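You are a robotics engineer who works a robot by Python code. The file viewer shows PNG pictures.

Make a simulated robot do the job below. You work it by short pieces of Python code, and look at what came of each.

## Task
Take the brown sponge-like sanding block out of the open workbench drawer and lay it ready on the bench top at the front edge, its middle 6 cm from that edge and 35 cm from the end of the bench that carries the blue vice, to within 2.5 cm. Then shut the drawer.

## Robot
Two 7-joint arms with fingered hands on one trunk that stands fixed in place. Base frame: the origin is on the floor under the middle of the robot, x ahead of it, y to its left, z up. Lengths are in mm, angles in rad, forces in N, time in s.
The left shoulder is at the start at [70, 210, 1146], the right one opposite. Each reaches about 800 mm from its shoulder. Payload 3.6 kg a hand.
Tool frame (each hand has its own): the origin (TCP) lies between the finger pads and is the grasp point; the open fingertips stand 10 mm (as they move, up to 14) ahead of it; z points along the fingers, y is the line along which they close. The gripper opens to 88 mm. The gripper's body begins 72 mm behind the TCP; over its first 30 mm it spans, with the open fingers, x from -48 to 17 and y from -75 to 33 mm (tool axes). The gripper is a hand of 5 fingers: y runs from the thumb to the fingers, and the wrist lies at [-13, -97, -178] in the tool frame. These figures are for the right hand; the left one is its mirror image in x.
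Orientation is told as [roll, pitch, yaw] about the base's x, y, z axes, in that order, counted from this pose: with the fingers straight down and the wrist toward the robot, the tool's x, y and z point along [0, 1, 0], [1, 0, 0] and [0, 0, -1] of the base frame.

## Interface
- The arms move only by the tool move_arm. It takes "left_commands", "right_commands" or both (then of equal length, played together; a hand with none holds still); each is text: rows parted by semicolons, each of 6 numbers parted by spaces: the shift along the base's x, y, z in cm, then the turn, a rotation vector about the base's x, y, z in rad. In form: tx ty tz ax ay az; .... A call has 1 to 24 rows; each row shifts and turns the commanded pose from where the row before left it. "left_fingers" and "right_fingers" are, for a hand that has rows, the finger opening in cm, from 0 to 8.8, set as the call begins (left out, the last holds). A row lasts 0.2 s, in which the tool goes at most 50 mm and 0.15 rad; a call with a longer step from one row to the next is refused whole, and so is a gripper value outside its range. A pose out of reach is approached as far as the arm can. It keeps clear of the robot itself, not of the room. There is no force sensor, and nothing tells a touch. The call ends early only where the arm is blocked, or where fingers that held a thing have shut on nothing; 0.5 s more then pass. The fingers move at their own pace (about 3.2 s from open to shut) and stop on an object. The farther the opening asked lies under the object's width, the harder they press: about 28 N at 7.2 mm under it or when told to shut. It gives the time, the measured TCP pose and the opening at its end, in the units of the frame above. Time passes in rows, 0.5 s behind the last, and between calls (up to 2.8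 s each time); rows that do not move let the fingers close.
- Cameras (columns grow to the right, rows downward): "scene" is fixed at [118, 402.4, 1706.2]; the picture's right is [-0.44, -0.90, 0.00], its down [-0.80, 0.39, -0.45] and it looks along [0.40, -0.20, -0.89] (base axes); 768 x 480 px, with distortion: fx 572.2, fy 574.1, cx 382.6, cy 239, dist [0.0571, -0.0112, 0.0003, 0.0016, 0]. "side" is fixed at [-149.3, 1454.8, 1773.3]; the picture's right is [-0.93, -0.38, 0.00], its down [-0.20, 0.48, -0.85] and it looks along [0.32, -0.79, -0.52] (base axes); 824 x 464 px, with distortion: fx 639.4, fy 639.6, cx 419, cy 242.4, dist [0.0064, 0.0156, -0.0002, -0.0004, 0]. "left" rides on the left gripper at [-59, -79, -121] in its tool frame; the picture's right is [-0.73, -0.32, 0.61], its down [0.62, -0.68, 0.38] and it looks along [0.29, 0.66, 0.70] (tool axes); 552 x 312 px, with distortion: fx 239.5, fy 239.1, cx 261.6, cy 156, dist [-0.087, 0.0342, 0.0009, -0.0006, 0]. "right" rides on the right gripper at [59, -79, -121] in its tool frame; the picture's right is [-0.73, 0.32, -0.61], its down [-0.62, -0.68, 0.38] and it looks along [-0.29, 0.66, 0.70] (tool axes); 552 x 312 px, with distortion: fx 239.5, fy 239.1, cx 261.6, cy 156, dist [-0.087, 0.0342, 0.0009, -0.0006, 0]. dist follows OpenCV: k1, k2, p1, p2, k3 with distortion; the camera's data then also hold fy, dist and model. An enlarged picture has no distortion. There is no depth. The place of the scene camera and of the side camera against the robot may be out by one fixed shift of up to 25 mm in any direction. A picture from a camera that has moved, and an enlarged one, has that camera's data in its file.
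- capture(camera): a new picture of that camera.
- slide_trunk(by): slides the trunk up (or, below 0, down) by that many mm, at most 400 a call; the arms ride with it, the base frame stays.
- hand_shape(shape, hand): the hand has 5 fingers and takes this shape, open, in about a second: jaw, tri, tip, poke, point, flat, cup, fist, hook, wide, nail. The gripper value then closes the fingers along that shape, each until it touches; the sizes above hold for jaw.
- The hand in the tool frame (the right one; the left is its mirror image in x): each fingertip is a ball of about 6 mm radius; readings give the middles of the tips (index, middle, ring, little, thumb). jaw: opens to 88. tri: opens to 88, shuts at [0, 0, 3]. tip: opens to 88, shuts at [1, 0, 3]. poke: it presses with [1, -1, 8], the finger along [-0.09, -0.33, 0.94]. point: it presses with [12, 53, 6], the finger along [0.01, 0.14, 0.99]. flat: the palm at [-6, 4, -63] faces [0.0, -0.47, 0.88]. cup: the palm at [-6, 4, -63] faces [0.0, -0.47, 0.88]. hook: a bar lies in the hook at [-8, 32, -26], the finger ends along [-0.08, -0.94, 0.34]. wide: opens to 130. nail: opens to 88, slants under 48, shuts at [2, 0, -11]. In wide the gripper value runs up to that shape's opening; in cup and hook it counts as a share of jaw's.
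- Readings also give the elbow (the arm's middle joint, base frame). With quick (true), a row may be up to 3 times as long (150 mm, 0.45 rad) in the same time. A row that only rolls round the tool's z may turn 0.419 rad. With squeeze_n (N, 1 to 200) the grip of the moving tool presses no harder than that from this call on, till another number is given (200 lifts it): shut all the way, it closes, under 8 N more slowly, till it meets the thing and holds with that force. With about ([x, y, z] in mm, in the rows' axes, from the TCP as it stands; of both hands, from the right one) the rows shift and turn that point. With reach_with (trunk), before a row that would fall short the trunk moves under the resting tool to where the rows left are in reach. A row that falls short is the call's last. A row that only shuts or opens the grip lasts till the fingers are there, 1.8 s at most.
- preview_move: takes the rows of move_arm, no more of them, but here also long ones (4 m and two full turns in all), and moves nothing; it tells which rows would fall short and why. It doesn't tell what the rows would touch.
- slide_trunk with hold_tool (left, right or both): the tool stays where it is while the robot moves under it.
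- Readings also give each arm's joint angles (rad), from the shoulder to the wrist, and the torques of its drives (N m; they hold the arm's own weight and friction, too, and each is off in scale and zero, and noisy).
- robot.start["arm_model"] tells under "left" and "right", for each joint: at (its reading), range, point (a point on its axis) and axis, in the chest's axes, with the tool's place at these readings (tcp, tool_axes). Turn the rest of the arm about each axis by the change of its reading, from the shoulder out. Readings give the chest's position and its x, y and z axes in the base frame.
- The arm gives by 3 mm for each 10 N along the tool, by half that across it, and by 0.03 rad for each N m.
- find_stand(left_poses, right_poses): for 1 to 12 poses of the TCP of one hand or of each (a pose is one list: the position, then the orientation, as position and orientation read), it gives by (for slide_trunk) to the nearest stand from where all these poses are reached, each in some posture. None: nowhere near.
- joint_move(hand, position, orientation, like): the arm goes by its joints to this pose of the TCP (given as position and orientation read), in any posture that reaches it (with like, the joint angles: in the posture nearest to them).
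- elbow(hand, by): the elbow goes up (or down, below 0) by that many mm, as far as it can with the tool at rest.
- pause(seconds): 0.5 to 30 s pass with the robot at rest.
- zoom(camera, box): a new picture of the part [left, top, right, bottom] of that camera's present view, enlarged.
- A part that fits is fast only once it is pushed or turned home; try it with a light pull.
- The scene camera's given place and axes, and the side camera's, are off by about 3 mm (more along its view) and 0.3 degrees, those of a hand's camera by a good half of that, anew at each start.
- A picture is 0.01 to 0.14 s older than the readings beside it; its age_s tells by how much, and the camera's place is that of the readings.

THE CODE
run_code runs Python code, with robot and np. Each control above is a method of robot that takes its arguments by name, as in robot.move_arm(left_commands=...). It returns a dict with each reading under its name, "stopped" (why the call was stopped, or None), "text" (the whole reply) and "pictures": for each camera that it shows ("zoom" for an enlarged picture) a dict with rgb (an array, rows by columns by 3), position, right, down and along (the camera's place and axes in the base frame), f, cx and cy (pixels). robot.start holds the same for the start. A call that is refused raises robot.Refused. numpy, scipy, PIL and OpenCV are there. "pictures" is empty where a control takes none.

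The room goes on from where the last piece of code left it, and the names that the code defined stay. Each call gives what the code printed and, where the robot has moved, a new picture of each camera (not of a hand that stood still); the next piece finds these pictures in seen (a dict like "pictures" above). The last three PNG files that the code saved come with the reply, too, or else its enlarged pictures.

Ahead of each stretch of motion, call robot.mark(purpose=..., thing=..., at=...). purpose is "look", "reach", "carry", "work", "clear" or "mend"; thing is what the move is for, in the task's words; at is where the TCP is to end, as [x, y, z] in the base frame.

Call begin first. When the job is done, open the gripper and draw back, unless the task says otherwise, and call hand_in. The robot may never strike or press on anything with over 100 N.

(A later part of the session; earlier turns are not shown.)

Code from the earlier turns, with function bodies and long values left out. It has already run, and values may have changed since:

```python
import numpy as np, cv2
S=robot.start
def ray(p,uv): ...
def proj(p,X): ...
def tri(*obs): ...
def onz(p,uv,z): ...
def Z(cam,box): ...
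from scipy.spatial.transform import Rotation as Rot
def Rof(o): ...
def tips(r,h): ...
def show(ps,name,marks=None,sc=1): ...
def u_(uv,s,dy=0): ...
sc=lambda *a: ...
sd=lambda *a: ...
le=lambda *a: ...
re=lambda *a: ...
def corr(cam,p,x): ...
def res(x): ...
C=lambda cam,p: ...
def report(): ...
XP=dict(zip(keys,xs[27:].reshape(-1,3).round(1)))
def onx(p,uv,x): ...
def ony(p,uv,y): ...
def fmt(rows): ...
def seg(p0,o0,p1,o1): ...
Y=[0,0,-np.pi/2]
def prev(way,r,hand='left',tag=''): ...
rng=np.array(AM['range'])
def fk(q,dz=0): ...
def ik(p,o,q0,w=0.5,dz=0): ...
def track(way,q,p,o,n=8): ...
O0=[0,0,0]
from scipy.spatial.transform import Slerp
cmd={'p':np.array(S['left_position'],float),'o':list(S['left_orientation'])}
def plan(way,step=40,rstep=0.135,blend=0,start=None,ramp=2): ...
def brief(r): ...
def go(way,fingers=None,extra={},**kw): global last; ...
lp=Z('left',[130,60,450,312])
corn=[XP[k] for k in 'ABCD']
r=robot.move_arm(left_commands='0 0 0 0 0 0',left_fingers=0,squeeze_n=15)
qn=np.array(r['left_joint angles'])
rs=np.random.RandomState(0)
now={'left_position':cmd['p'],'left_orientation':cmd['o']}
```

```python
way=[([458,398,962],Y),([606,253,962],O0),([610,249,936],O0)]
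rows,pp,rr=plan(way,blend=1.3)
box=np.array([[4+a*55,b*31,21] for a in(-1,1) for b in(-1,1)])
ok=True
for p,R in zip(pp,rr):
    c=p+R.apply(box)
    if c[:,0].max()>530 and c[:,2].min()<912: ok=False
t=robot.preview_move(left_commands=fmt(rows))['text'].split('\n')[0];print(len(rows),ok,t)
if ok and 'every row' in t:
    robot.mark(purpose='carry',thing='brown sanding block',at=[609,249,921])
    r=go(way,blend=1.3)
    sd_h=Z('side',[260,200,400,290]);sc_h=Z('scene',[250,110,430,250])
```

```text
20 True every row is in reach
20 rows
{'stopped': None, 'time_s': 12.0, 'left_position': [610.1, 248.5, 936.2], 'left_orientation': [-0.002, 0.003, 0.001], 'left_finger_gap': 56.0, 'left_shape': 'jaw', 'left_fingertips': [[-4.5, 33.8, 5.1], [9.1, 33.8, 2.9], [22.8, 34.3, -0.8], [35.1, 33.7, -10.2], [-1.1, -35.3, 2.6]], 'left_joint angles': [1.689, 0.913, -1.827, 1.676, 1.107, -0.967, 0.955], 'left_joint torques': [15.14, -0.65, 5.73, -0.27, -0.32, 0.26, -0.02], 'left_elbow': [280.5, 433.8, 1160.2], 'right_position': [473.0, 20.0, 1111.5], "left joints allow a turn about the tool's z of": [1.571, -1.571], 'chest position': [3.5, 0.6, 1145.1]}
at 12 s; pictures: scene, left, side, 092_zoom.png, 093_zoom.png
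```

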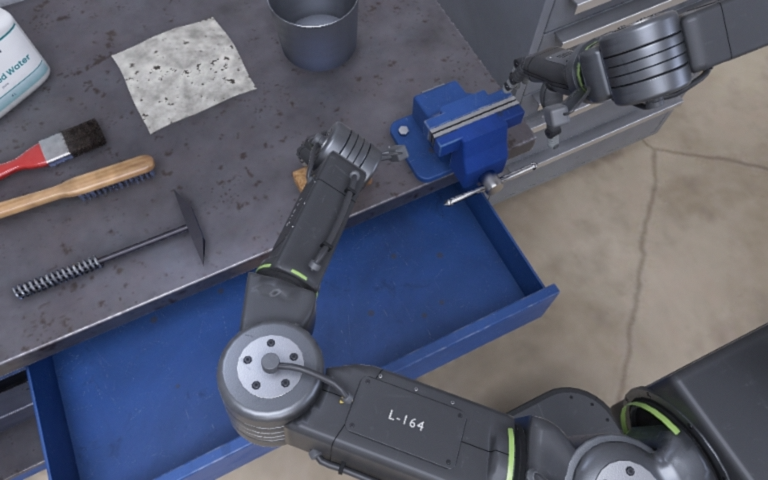

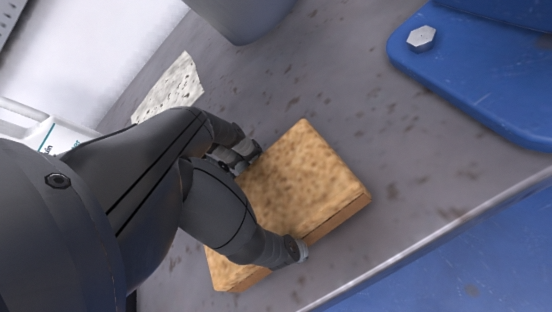

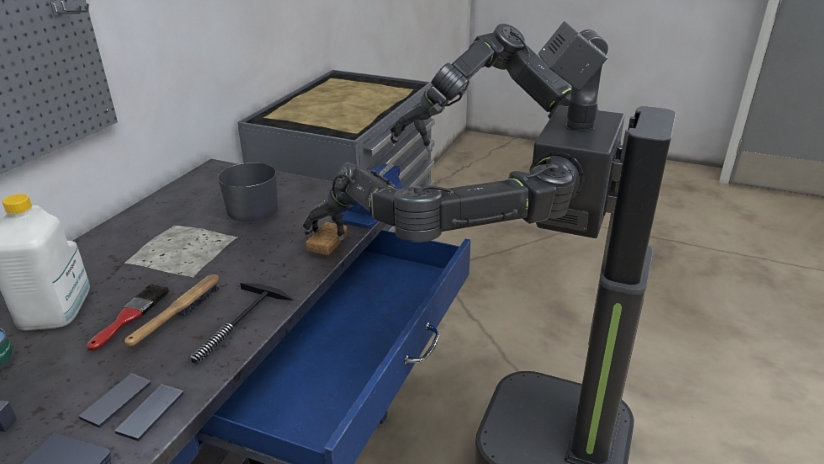

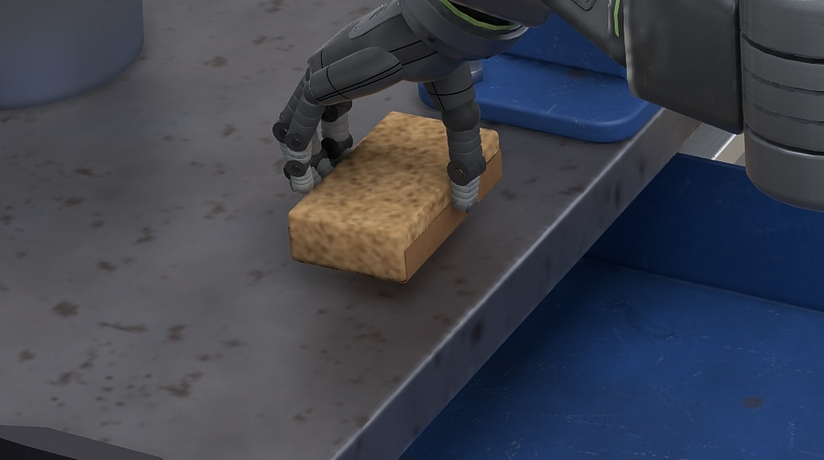

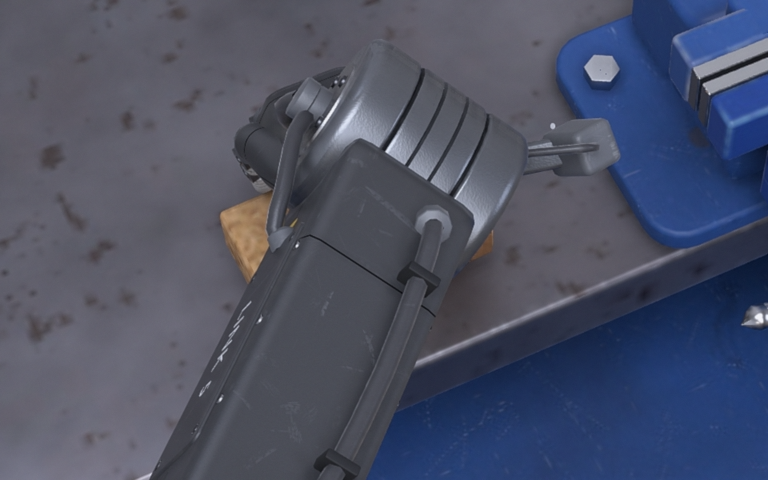

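```python
L=seen['left']
e=[onz(L,uv,900) for uv in[(302,310),(440,233),(550,170)]];print(e,onz(L,(421,35),921))
if abs(np.mean([a[0] for a in e])-549)<6:
    r=go([([609.5,249.5,920],O0)],step=9,ramp=1)
    robot.mark(purpose='clear',thing='brown sanding block',at=[605,250,960])
    r=robot.move_arm(left_commands='0 0 0 0 0 0',left_fingers=8.0);brief(r)
    sd_h=Z('side',[260,200,400,290])
```

```text
[array([552.5, 276.6, 900. ]), array([551.9, 181.9, 900. ]), array([552.4, 126.8, 900. ])] [649.3 107.9 921. ]
3 rows
{'stopped': None, 'time_s': 13.0, 'left_position': [608.5, 249.5, 921.4], 'left_orientation': [-0.002, 0.005, -0.001], 'left_finger_gap': 56.0, 'left_shape': 'jaw', 'left_fingertips': [[-4.5, 33.8, 5.1], [9.1, 33.8, 2.9], [22.8, 34.3, -0.8], [35.1, 33.7, -10.2], [-1.1, -35.3, 2.6]], 'left_joint angles': [1.66, 0.911, -1.831, 1.676, 1.075, -0.946, 0.972], 'left_joint torques': [14.92, -0.51, 5.47, -0.38, -0.34, 0.28, -0.03], 'left_elbow': [278.4, 438.0, 1157.2], 'right_position': [473.1, 20.0, 1111.4], "left joints allow a turn about the tool's z of": [1.571, -1.571], 'chest position': [3.6, 0.7, 1145.1]}
{'stopped': None, 'time_s': 14.3, 'left_position': [608.5, 249.4, 921.7], 'left_orientation': [-0.002, 0.003, -0.001], 'left_finger_gap': 80.6, 'left_shape': 'jaw', 'left_fingertips': [[-4.9, 46.3, 3.6], [8.9, 46.2, 3.1], [23.3, 46.2, 0.3], [36.3, 44.7, -14.8], [-0.2, -46.9, 2.3]], 'left_joint angles': [1.66, 0.911, -1.831, 1.676, 1.075, -0.946, 0.972], 'left_joint torques': [15.48, -0.42, 5.5, -0.42, -0.24, 0.13, -0.05], 'left_elbow': [278.4, 438.0, 1157.2], 'right_position': [473.0, 19.9, 1111.5], "left joints allow a turn about the tool's z of": [1.571, -1.571], 'chest position': [3.5, 0.6, 1145.1]}
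at 14 s; pictures: scene, left, side, 097_zoom.png
```

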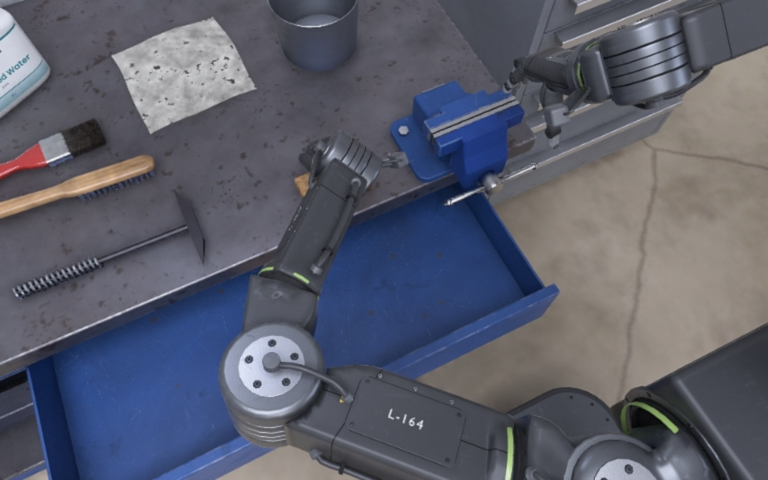

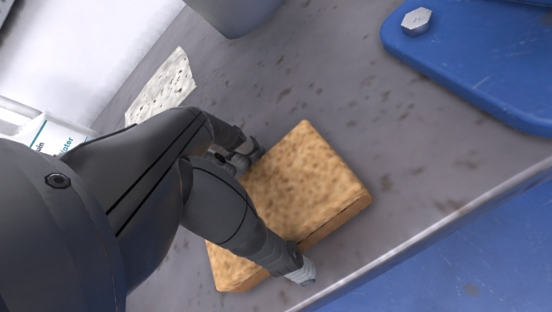

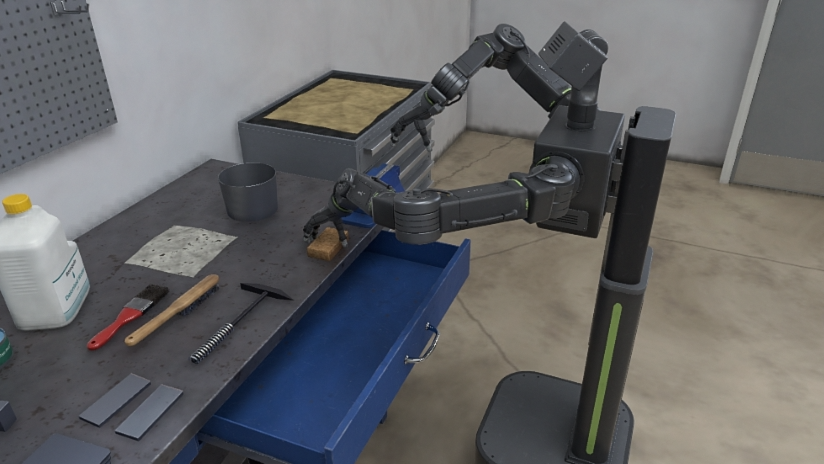

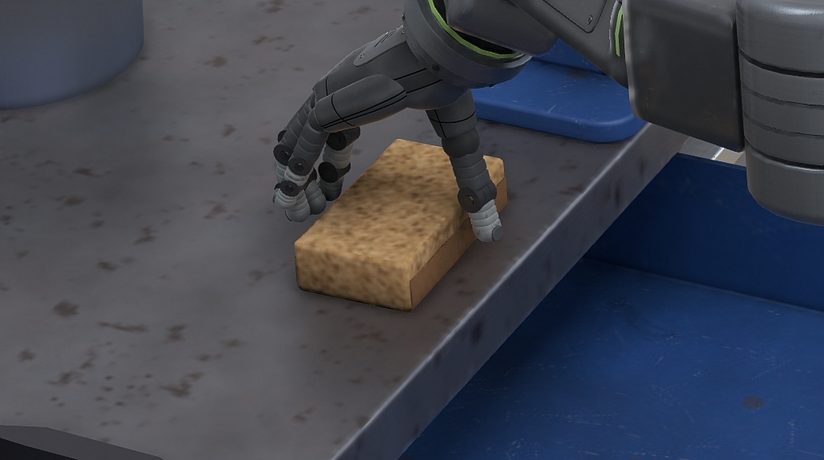

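```python
def test(way1,way2,tail,tag):
    r1,_,_=plan(way1,step=30,ramp=1,blend=0)
    r2,pp,rr=plan(way2,step=44,blend=1.0,ramp=1,start={'p':way1[-1][0],'o':way1[-1][1]})
    p,o=np.array(way2[-1][0],float),way2[-1][1];r3=[]
    for p1,o1 in tail: r3.append(seg(p,o,p1,o1));p,o=np.array(p1,float),o1
    try: t=robot.preview_move(left_commands=fmt(r1+r2+r3))['text'].split('\n')[0][:150]
    except robot.Refused as e: t=str(e)
    print(tag,len(r1),len(r2),t)
w1=[([609,250,960],O0)]
for pit in(-0.6,-0.65,-0.7,-0.75):
  for y in (395,410):
    for zz in (885,905):
      PU=[0,pit,0]
      test(w1,[([530,285,960],[0,-0.3,0]),([420,345,zz+15],PU),([235,y+10,zz],PU),([228,y,786],PU)],[([556,y,786],PU),([450,y,815],PU)],(pit,y,zz))
```

```text
(-0.6, 395, 885) 3 14 every row is in reach
(-0.6, 395, 905) 3 14 left hand would fall short: row 11, 12 (row 11: joint 4 at its end (1 is at the shoulder); short by 22.0 mm and 0.0 rad; another posture of the arm re
(-0.6, 410, 885) 3 14 every row is in reach
(-0.6, 410, 905) 3 14 every row is in reach
(-0.65, 395, 885) 3 14 every row is in reach
(-0.65, 395, 905) 3 14 every row is in reach
(-0.65, 410, 885) 3 14 every row is in reach
(-0.65, 410, 905) 3 14 every row is in reach
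(-0.7, 395, 885) 3 14 every row is in reach
(-0.7, 395, 905) 3 14 every row is in reach
(-0.7, 410, 885) 3 14 every row is in reach
(-0.7, 410, 905) 3 14 every row is in reach
(-0.75, 395, 885) 3 14 left hand would fall short: row 17 (row 17: joint 3, 6 at its end (1 is at the shoulder); short by 9.0 mm and 0.0 rad; another posture of the arm reac
(-0.75, 395, 905) 3 14 left hand would fall short: row 17 (row 17: joint 3, 6 at its end (1 is at the shoulder); short by 9.0 mm and 0.0 rad; another posture of the arm reac
(-0.75, 410, 885) 3 14 every row is in reach
(-0.75, 410, 905) 3 14 every row is in reach
at 14 s; pictures: scene, side
```

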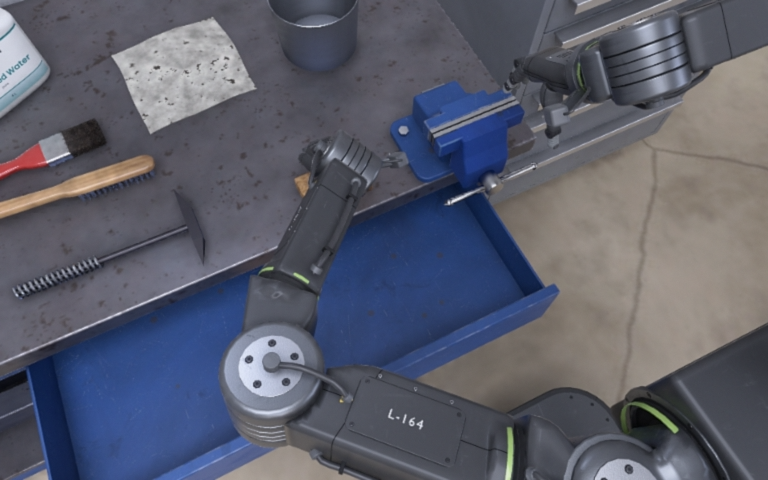

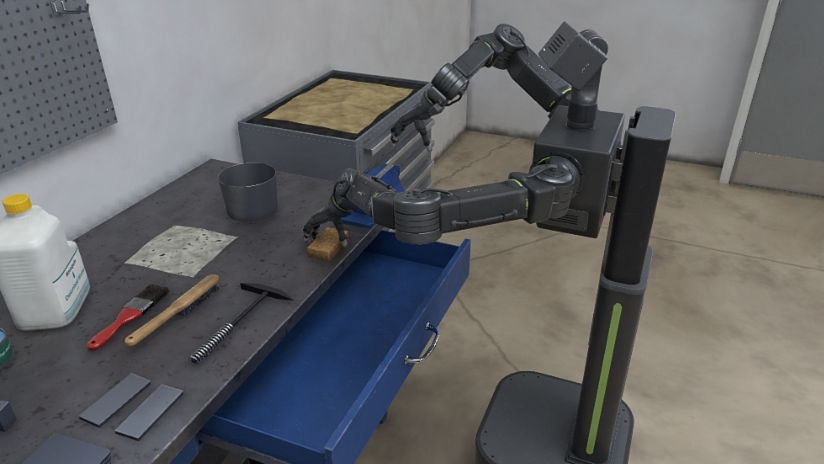

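```python
PU=[0,-0.67,0];yy=400
w2=[([530,285,962],[0,-0.3,0]),([420,345,917],PU),([235,yy+12,898],PU),([226,yy,786],PU)]
w1=[([609,250,962],O0)]
r1,_,_=plan(w1,step=30,ramp=1);r2,pp,rr=plan(w2,step=38,blend=1.0,ramp=1,start={'p':w1[-1][0],'o':O0})
t=robot.preview_move(left_commands=fmt(r1+r2+[[33,0,0,0,0,0],[-10,0,3,0,0,0]]))['text'].split('\n')[0];print(t);print(pp.round())
if 'every row' in t:
    r=go(w1,step=30,ramp=1)
    robot.mark(purpose='reach',thing='drawer handle',at=[226,yy,786])
    r=go(w2,fingers=0,extra={'squeeze_n':200},step=38,blend=1.0,ramp=1)
    a=Z('side',[370,280,540,390]);b=Z('scene',[250,340,450,480]);sc_f=Z('scene',[250,110,430,250])
```

```text
every row is in reach
[[609. 250. 962.]
 [592. 258. 962.]
 [557. 273. 962.]
 [524. 289. 957.]
 [492. 306. 946.]
 [461. 323. 934.]
 [429. 339. 922.]
 [395. 354. 915.]
 [360. 367. 911.]
 [324. 380. 907.]
 [289. 393. 904.]
 [256. 404. 897.]
 [236. 409. 877.]
 [231. 406. 842.]
 [228. 402. 805.]
 [226. 400. 786.]]
3 rows
{'stopped': None, 'time_s': 15.4, 'left_position': [605.6, 248.1, 964.5], 'left_orientation': [-0.002, 0.003, -0.001], 'left_finger_gap': 80.7, 'left_shape': 'jaw', 'left_fingertips': [[-5.2, 45.0, 3.2], [8.9, 46.2, 3.1], [23.3, 46.2, 0.3], [36.3, 44.7, -14.8], [-0.2, -46.9, 2.3]], 'left_joint angles': [1.754, 0.92, -1.824, 1.693, 1.162, -1.011, 0.929], 'left_joint torques': [15.59, -1.49, 5.27, -1.08, -0.18, 0.14, -0.14], 'left_elbow': [278.1, 438.4, 1176.3], 'right_position': [473.0, 19.8, 1111.5], "left joints allow a turn about the tool's z of": [1.571, -1.396], 'chest position': [2.5, 1.5, 1145.7]}
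15 rows
{'stopped': None, 'time_s': 19.0, 'left_position': [226.7, 399.0, 788.9], 'left_orientation': [-0.003, -0.676, 0.0], 'left_finger_gap': 0.0, 'left_shape': 'jaw', 'left_fingertips': [[-7.1, 2.1, 2.8], [10.1, 1.1, 1.7], [23.0, 3.2, 0.5], [36.7, 4.8, -9.7], [1.5, -1.8, 1.0]], 'left_joint angles': [0.972, 1.71, -2.576, 2.114, -1.576, -1.321, 2.662], 'left_joint torques': [0.28, 6.26, 0.35, 1.46, -0.21, -0.81, -0.06], 'left_elbow': [32.9, 516.1, 1141.5], 'right_position': [472.9, 19.2, 1114.1], "left joints allow a turn about the tool's z of": [3.491, -0.175], 'chest position': [0.9, 2.1, 1147.7]}
at 19 s; pictures: scene, left, side, 119_zoom.png, 120_zoom.png, 121_zoom.png
```

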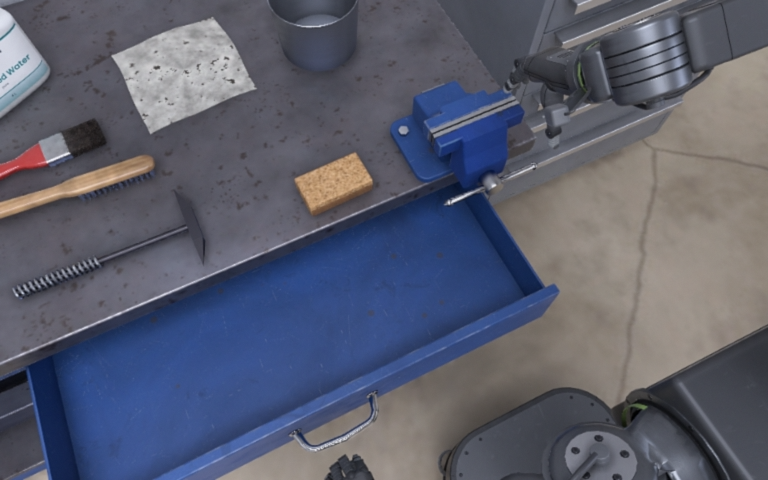

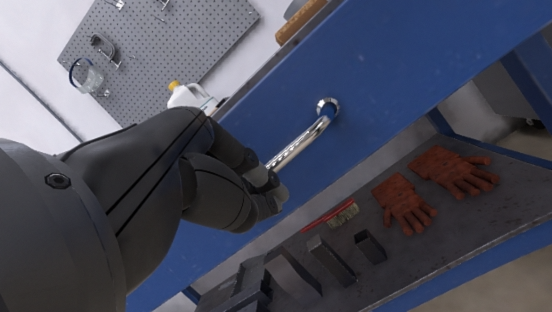

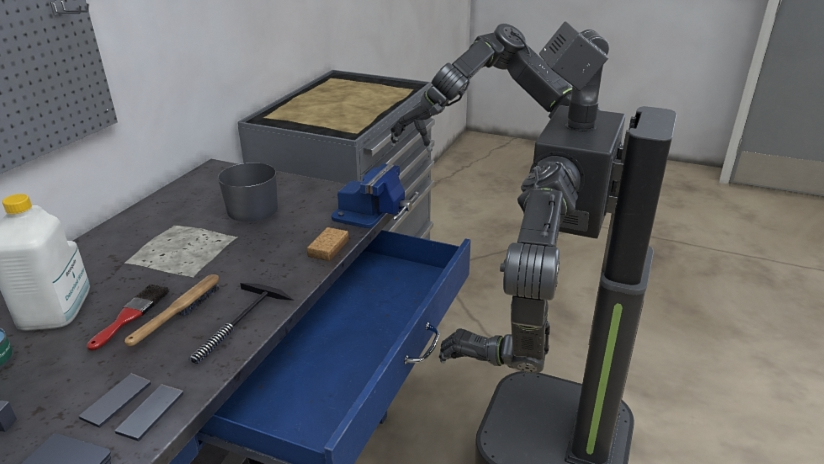

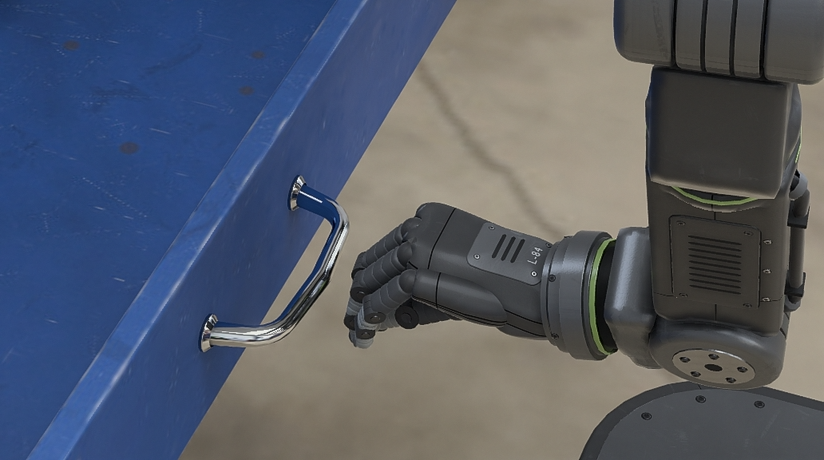

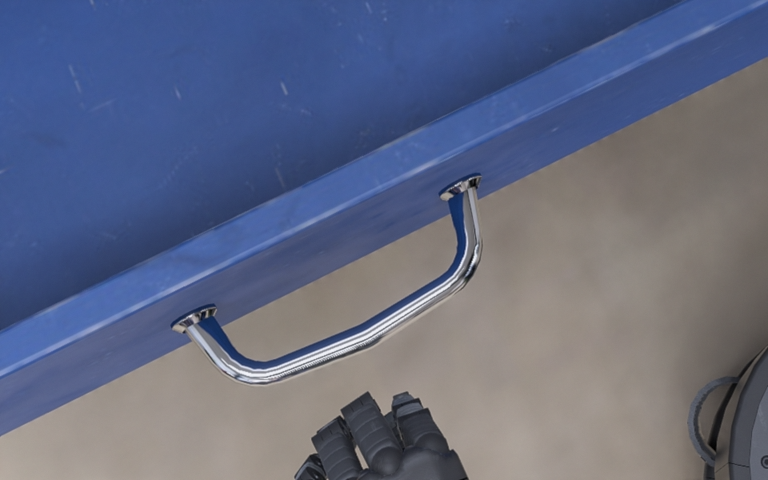

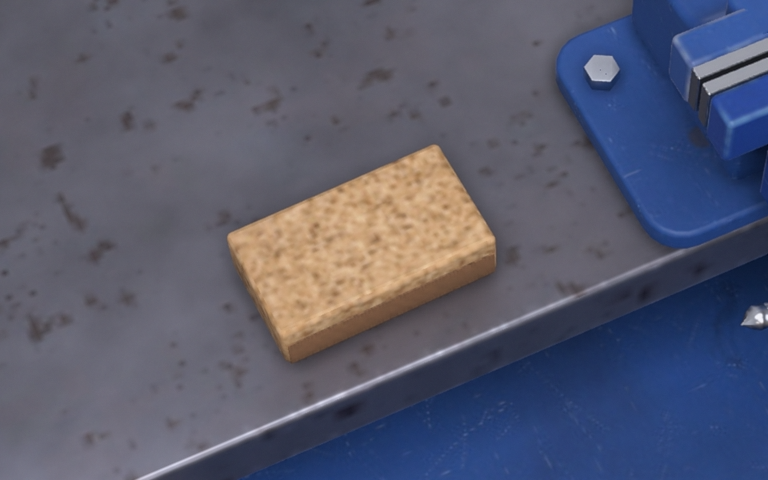

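```python
c=np.array([onz(C('scene',sc_f),uv,927.5) for uv in[(228,235),(438,144),(495,239),(283,339)]]);print(c,c.mean(0),'from edge',c.mean(0)[0]-549,'from end',c.mean(0)[1]+97)
w=[([245,yy,783],PU),([533,yy,783],PU)]
rows,pp,rr=plan(w,step=24,ramp=3,blend=0.5)
t=robot.preview_move(left_commands=fmt(rows+[[2.5,0,0,0,0,0]]))['text'].split('\n')[0];print(t,len(rows))
if 'every row' in t:
    robot.mark(purpose='work',thing='drawer',at=[550,yy,783])
    r=go(w,step=24,ramp=3,blend=0.5)
    sd_c=Z('side',[140,260,440,464]);sc_c=Z('scene',[0,200,400,420]);l_c=Z('left',[230,0,552,220])
```

```text
[[634.4 306.8 927.5]
 [638.1 198.6 927.5]
 [578.6 197.1 927.5]
 [572.6 305.3 927.5]] [605.925 251.95  927.5  ] from edge 56.924999999999955 from end 348.95
every row is in reach 16
16 rows
{'stopped': None, 'time_s': 22.8, 'left_position': [529.3, 399.6, 784.6], 'left_orientation': [-0.006, -0.672, 0.004], 'left_finger_gap': 0.0, 'left_shape': 'jaw', 'left_fingertips': [[-5.1, 2.1, 3.8], [9.7, -2.9, 1.5], [22.7, 1.3, -0.1], [36.7, 4.8, -9.7], [0.0, -6.5, 1.8]], 'left_joint angles': [1.016, 1.283, -1.873, 1.695, -0.99, -0.731, 2.525], 'left_joint torques': [12.56, 4.39, 6.38, 0.5, -0.54, -0.96, -0.03], 'left_elbow': [160.1, 497.3, 1080.2], 'right_position': [473.0, 19.7, 1112.6], "left joints allow a turn about the tool's z of": [1.047, -1.745], 'chest position': [1.8, 2.5, 1146.8]}
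at 23 s; pictures: scene, left, side, 125_zoom.png, 126_zoom.png, 127_zoom.png
```

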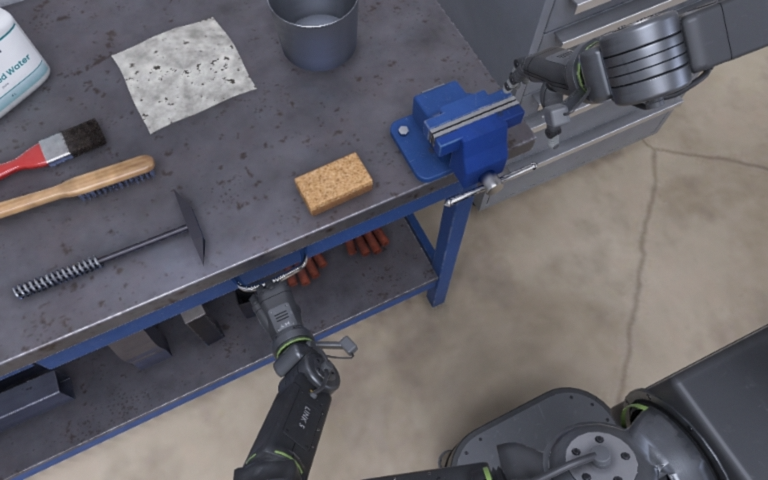

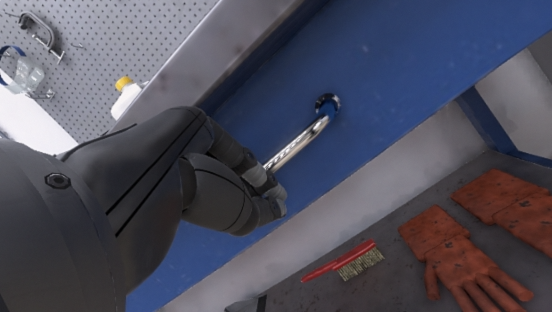

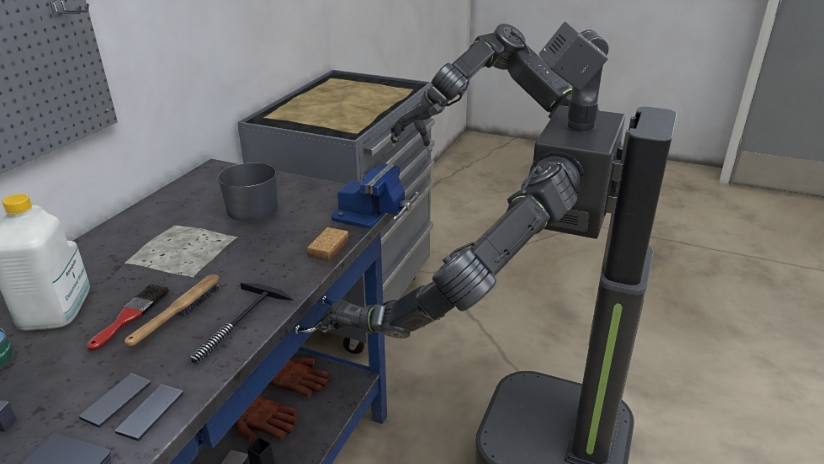

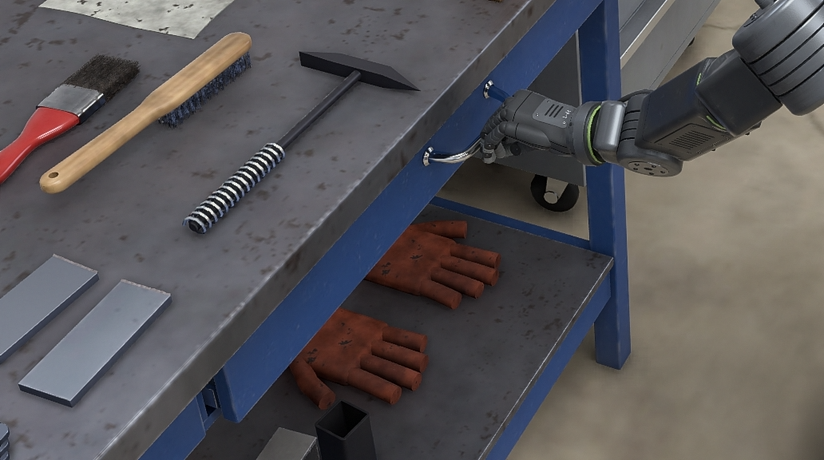

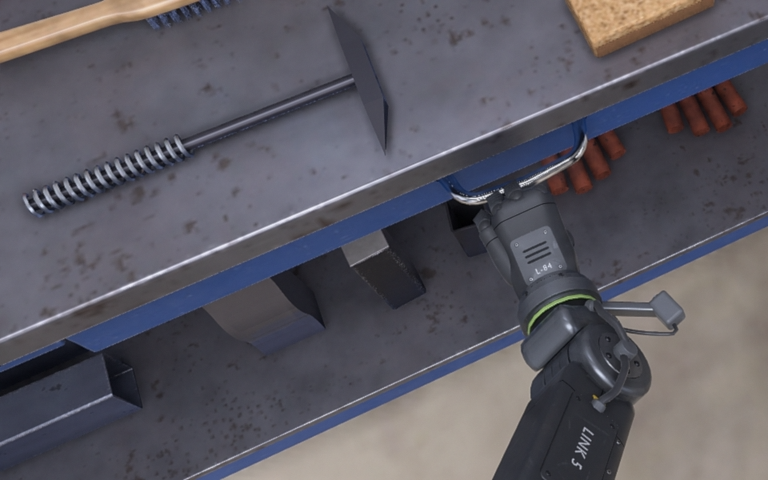

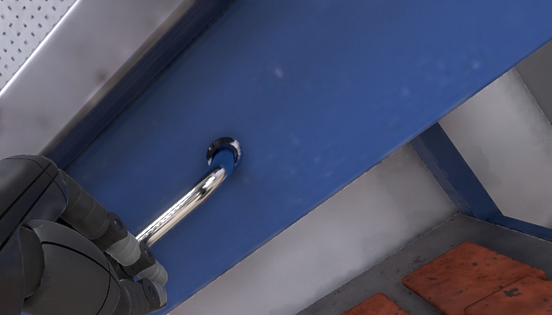

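```python
sd_g=Z('side',[170,404,270,464])
print('face',onz(C('side',sd_c),(239,422),738.5),onz(C('side',sd_c),(428,205),738.5),onz(C('scene',sc_c),(97,352),738.5))
print('neighbour',onz(C('side',sd_c),(206,436),738.5),onz(C('scene',sc_c),(65,344),738.5),onz(C('scene',sc_c),(0,372),738.5))
print('mount',onz(C('side',sd_c),(428,156),798.5),onz(C('side',sd_c),(488,89),798.5))
```

```text
face [587.4 785.1 738.5] [585.5 468.3 738.5] [586.4 785.8 738.5]
neighbour [604.6 809.  738.5] [605.6 809.2 738.5] [605.4 863.9 738.5]
mount [584.4 458.7 798.5] [584.7 331.1 798.5]
at 23 s; pictures: 129_zoom.png
```

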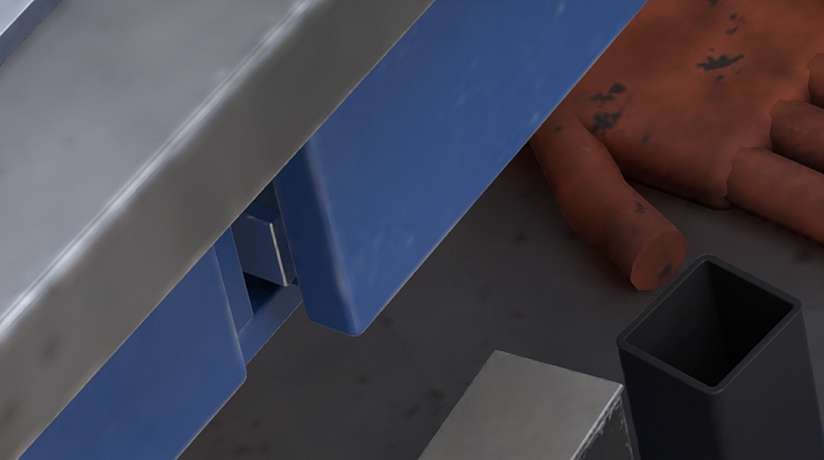

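```python
r=go([([554.5,yy,783],PU)],step=8,ramp=1)
sd_g2=Z('side',[170,404,270,464]);sc_g2=Z('scene',[0,320,160,420])
```

```text
4 rows
{'stopped': None, 'time_s': 24.2, 'left_position': [549.8, 399.6, 786.3], 'left_orientation': [-0.002, -0.677, 0.003], 'left_finger_gap': 0.0, 'left_shape': 'jaw', 'left_fingertips': [[-4.3, 1.9, 2.9], [8.8, -3.4, 0.4], [22.7, 1.3, -0.1], [36.7, 4.8, -9.7], [0.0, -6.5, 1.8]], 'left_joint angles': [1.028, 1.241, -1.85, 1.634, -0.972, -0.695, 2.524], 'left_joint torques': [11.22, 3.46, 5.36, -0.77, -0.04, -0.73, -0.12], 'left_elbow': [173.9, 491.4, 1074.2], 'right_position': [471.9, 20.2, 1113.4], "left joints allow a turn about the tool's z of": [0.698, -1.92], 'chest position': [0.1, 0.3, 1145.6]}
at 24 s; pictures: scene, left, side, 131_zoom.png, 132_zoom.png
```

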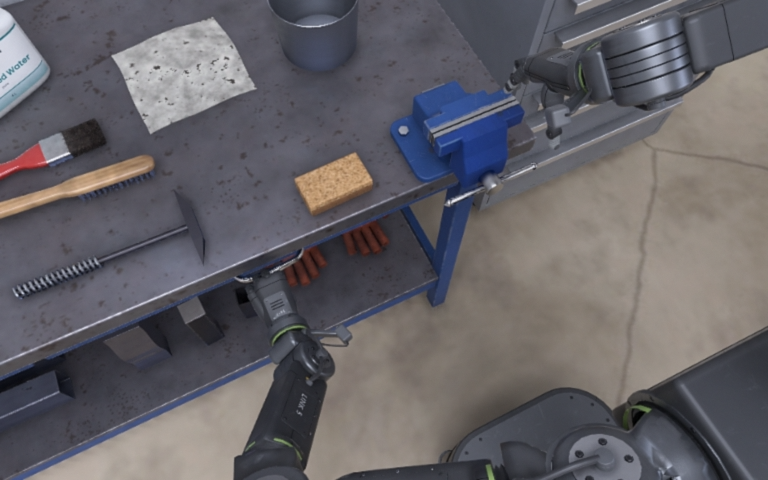

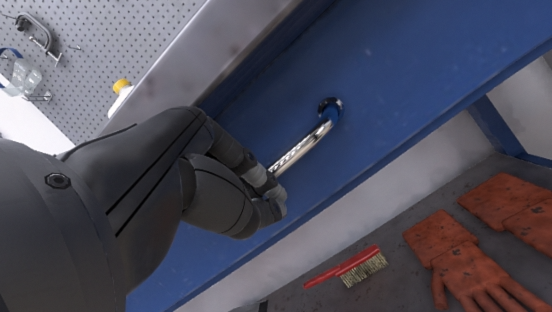

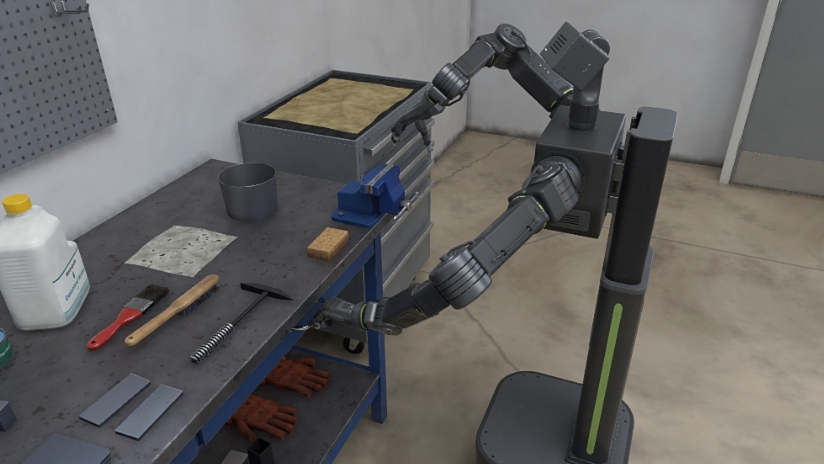

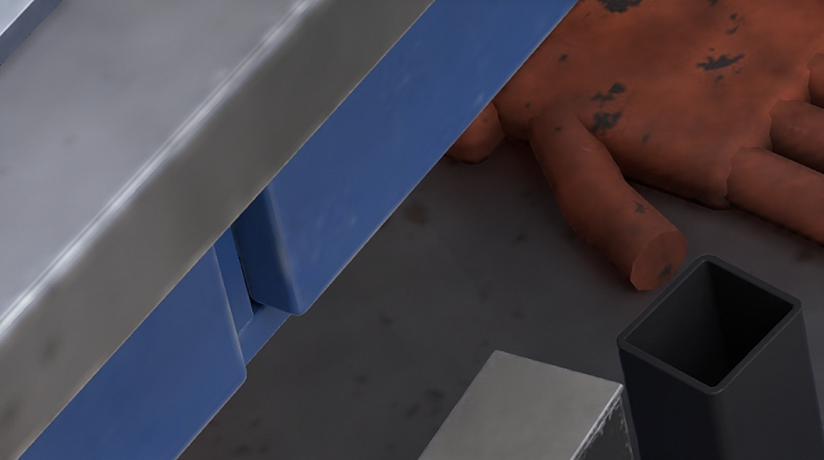

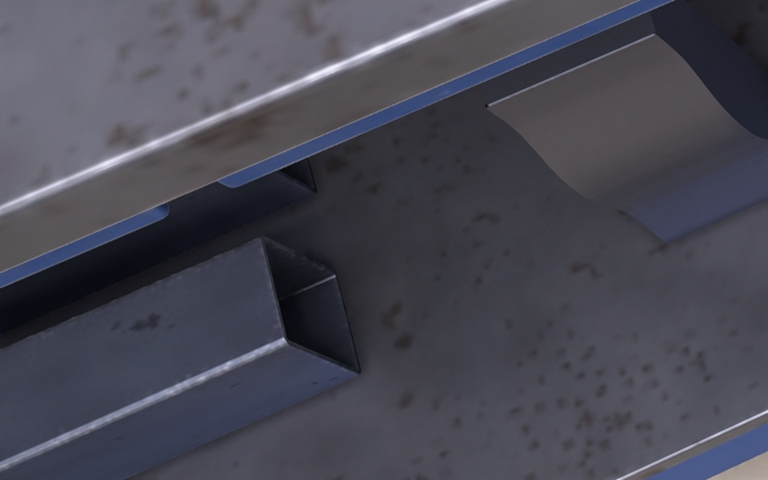

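```python
robot.mark(purpose='clear',thing='drawer',at=[420,yy,815])
r=go([([530,yy,785],PU)],step=30,ramp=1)
r=go([([420,yy,815],PU)],fingers=8.8,step=11,ramp=1)
sd_g3=Z('side',[170,404,270,464]);sc_g3=Z('scene',[0,320,160,420]);sc_f2=Z('scene',[250,110,430,250])
print([onz(C('scene',sc_g3),uv,738.5) for uv in[(233,187),(680,0),(163,218),(2,287)]])
print(np.abs(sc_f2['rgb'].astype(float)-sc_f['rgb'])[130:370,210:510].mean(),np.abs(sc_g3['rgb'].astype(float)-sc_g2['rgb']).mean())
```

```text
2 rows
{'stopped': None, 'time_s': 25.1, 'left_position': [530.5, 399.5, 787.4], 'left_orientation': [-0.002, -0.671, 0.002], 'left_finger_gap': 0.0, 'left_shape': 'jaw', 'left_fingertips': [[-5.3, 3.6, 3.1], [8.6, -0.2, 3.1], [22.7, 1.3, -0.1], [36.7, 4.8, -9.7], [0.2, -5.0, 1.6]], 'left_joint angles': [1.004, 1.293, -1.85, 1.705, -0.986, -0.723, 2.51], 'left_joint torques': [9.17, 5.89, 3.82, 0.3, -0.27, -0.63, -0.04], 'left_elbow': [157.6, 494.9, 1080.4], 'right_position': [473.5, 20.8, 1112.2], "left joints allow a turn about the tool's z of": [1.047, -1.745], 'chest position': [2.7, 1.6, 1146.1]}
12 rows
{'stopped': None, 'time_s': 28.0, 'left_position': [418.6, 398.8, 817.8], 'left_orientation': [-0.004, -0.671, 0.002], 'left_finger_gap': 81.2, 'left_shape': 'jaw', 'left_fingertips': [[-5.6, 48.3, 2.2], [8.4, 49.5, 3.1], [23.1, 50.8, 0.1], [35.7, 48.1, -16.3], [0.1, -51.4, 1.4]], 'left_joint angles': [0.887, 1.588, -1.88, 2.061, -1.114, -0.853, 2.492], 'left_joint torques': [5.0, 7.9, 3.1, 1.42, -0.32, -0.62, -0.04], 'left_elbow': [83.4, 518.8, 1125.0], 'right_position': [473.5, 20.6, 1112.2], "left joints allow a turn about the tool's z of": [0.873, -1.047], 'chest position': [1.0, 1.1, 1146.4]}
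[array([605.8, 787. , 738.5]), array([604.4, 627.2, 738.5]), array([605.4, 811.3, 738.5]), array([605.4, 866. , 738.5])]
1.1783287037037038 0.8191062644675926
at 28 s; pictures: scene, left, side, 136_zoom.png, 137_zoom.png, 138_zoom.png
```

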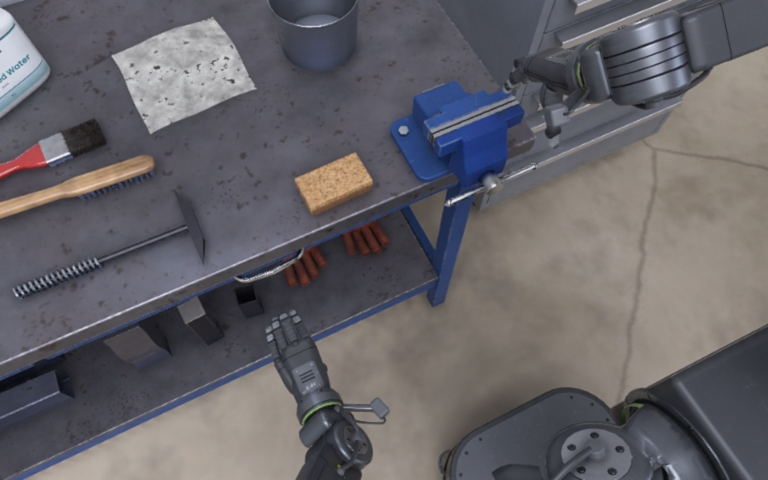

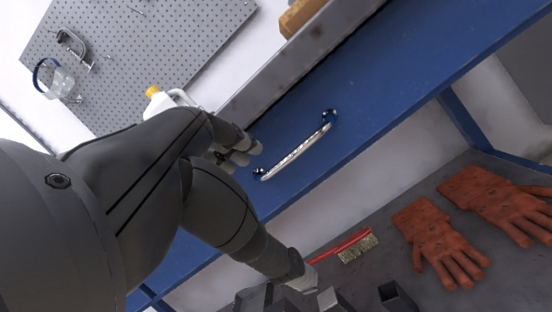

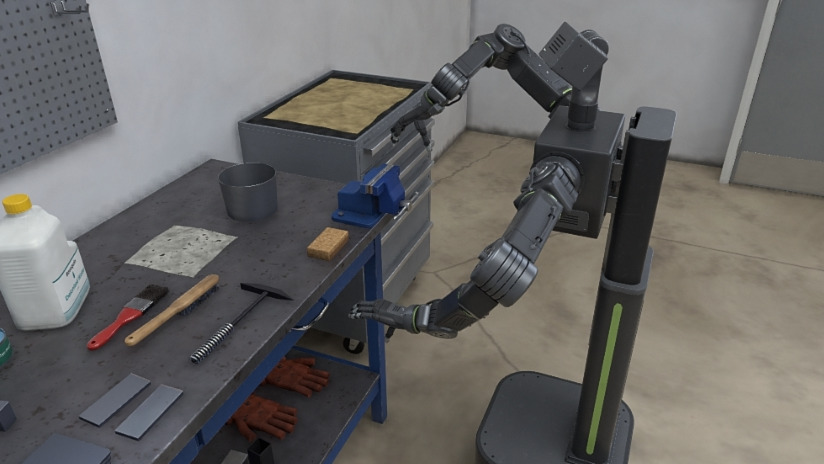

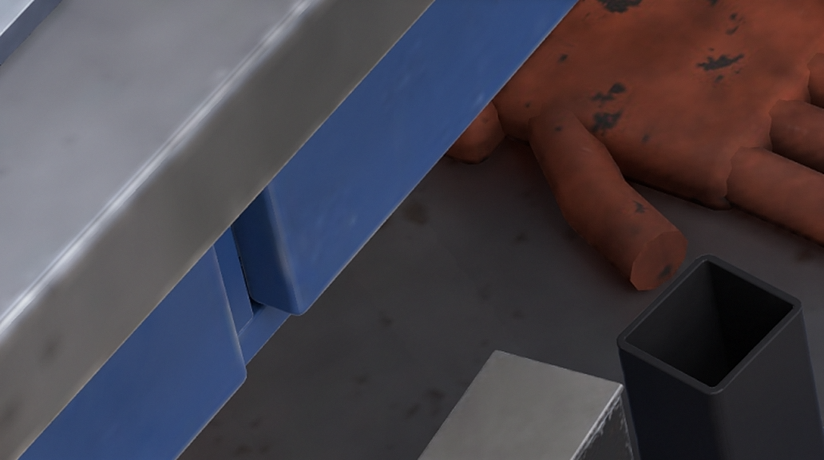

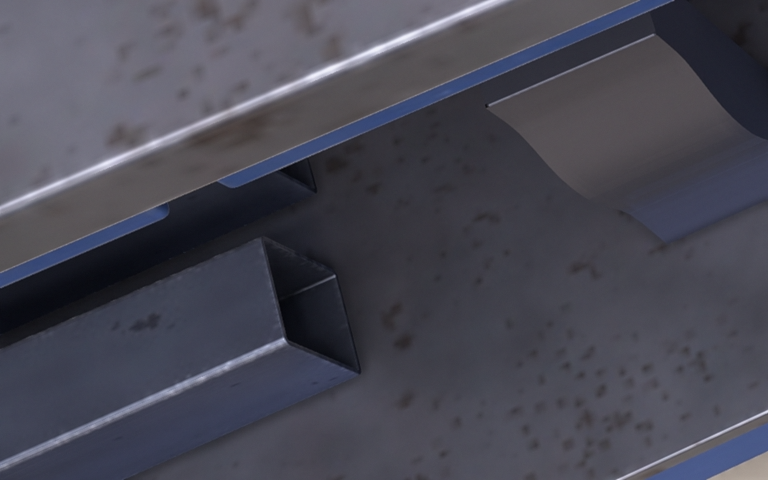

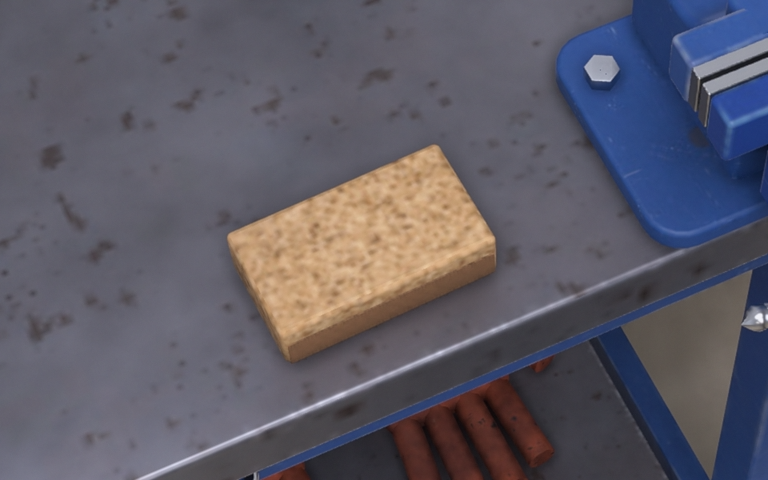

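Request:
hand_in()

```text
Handed in.
```

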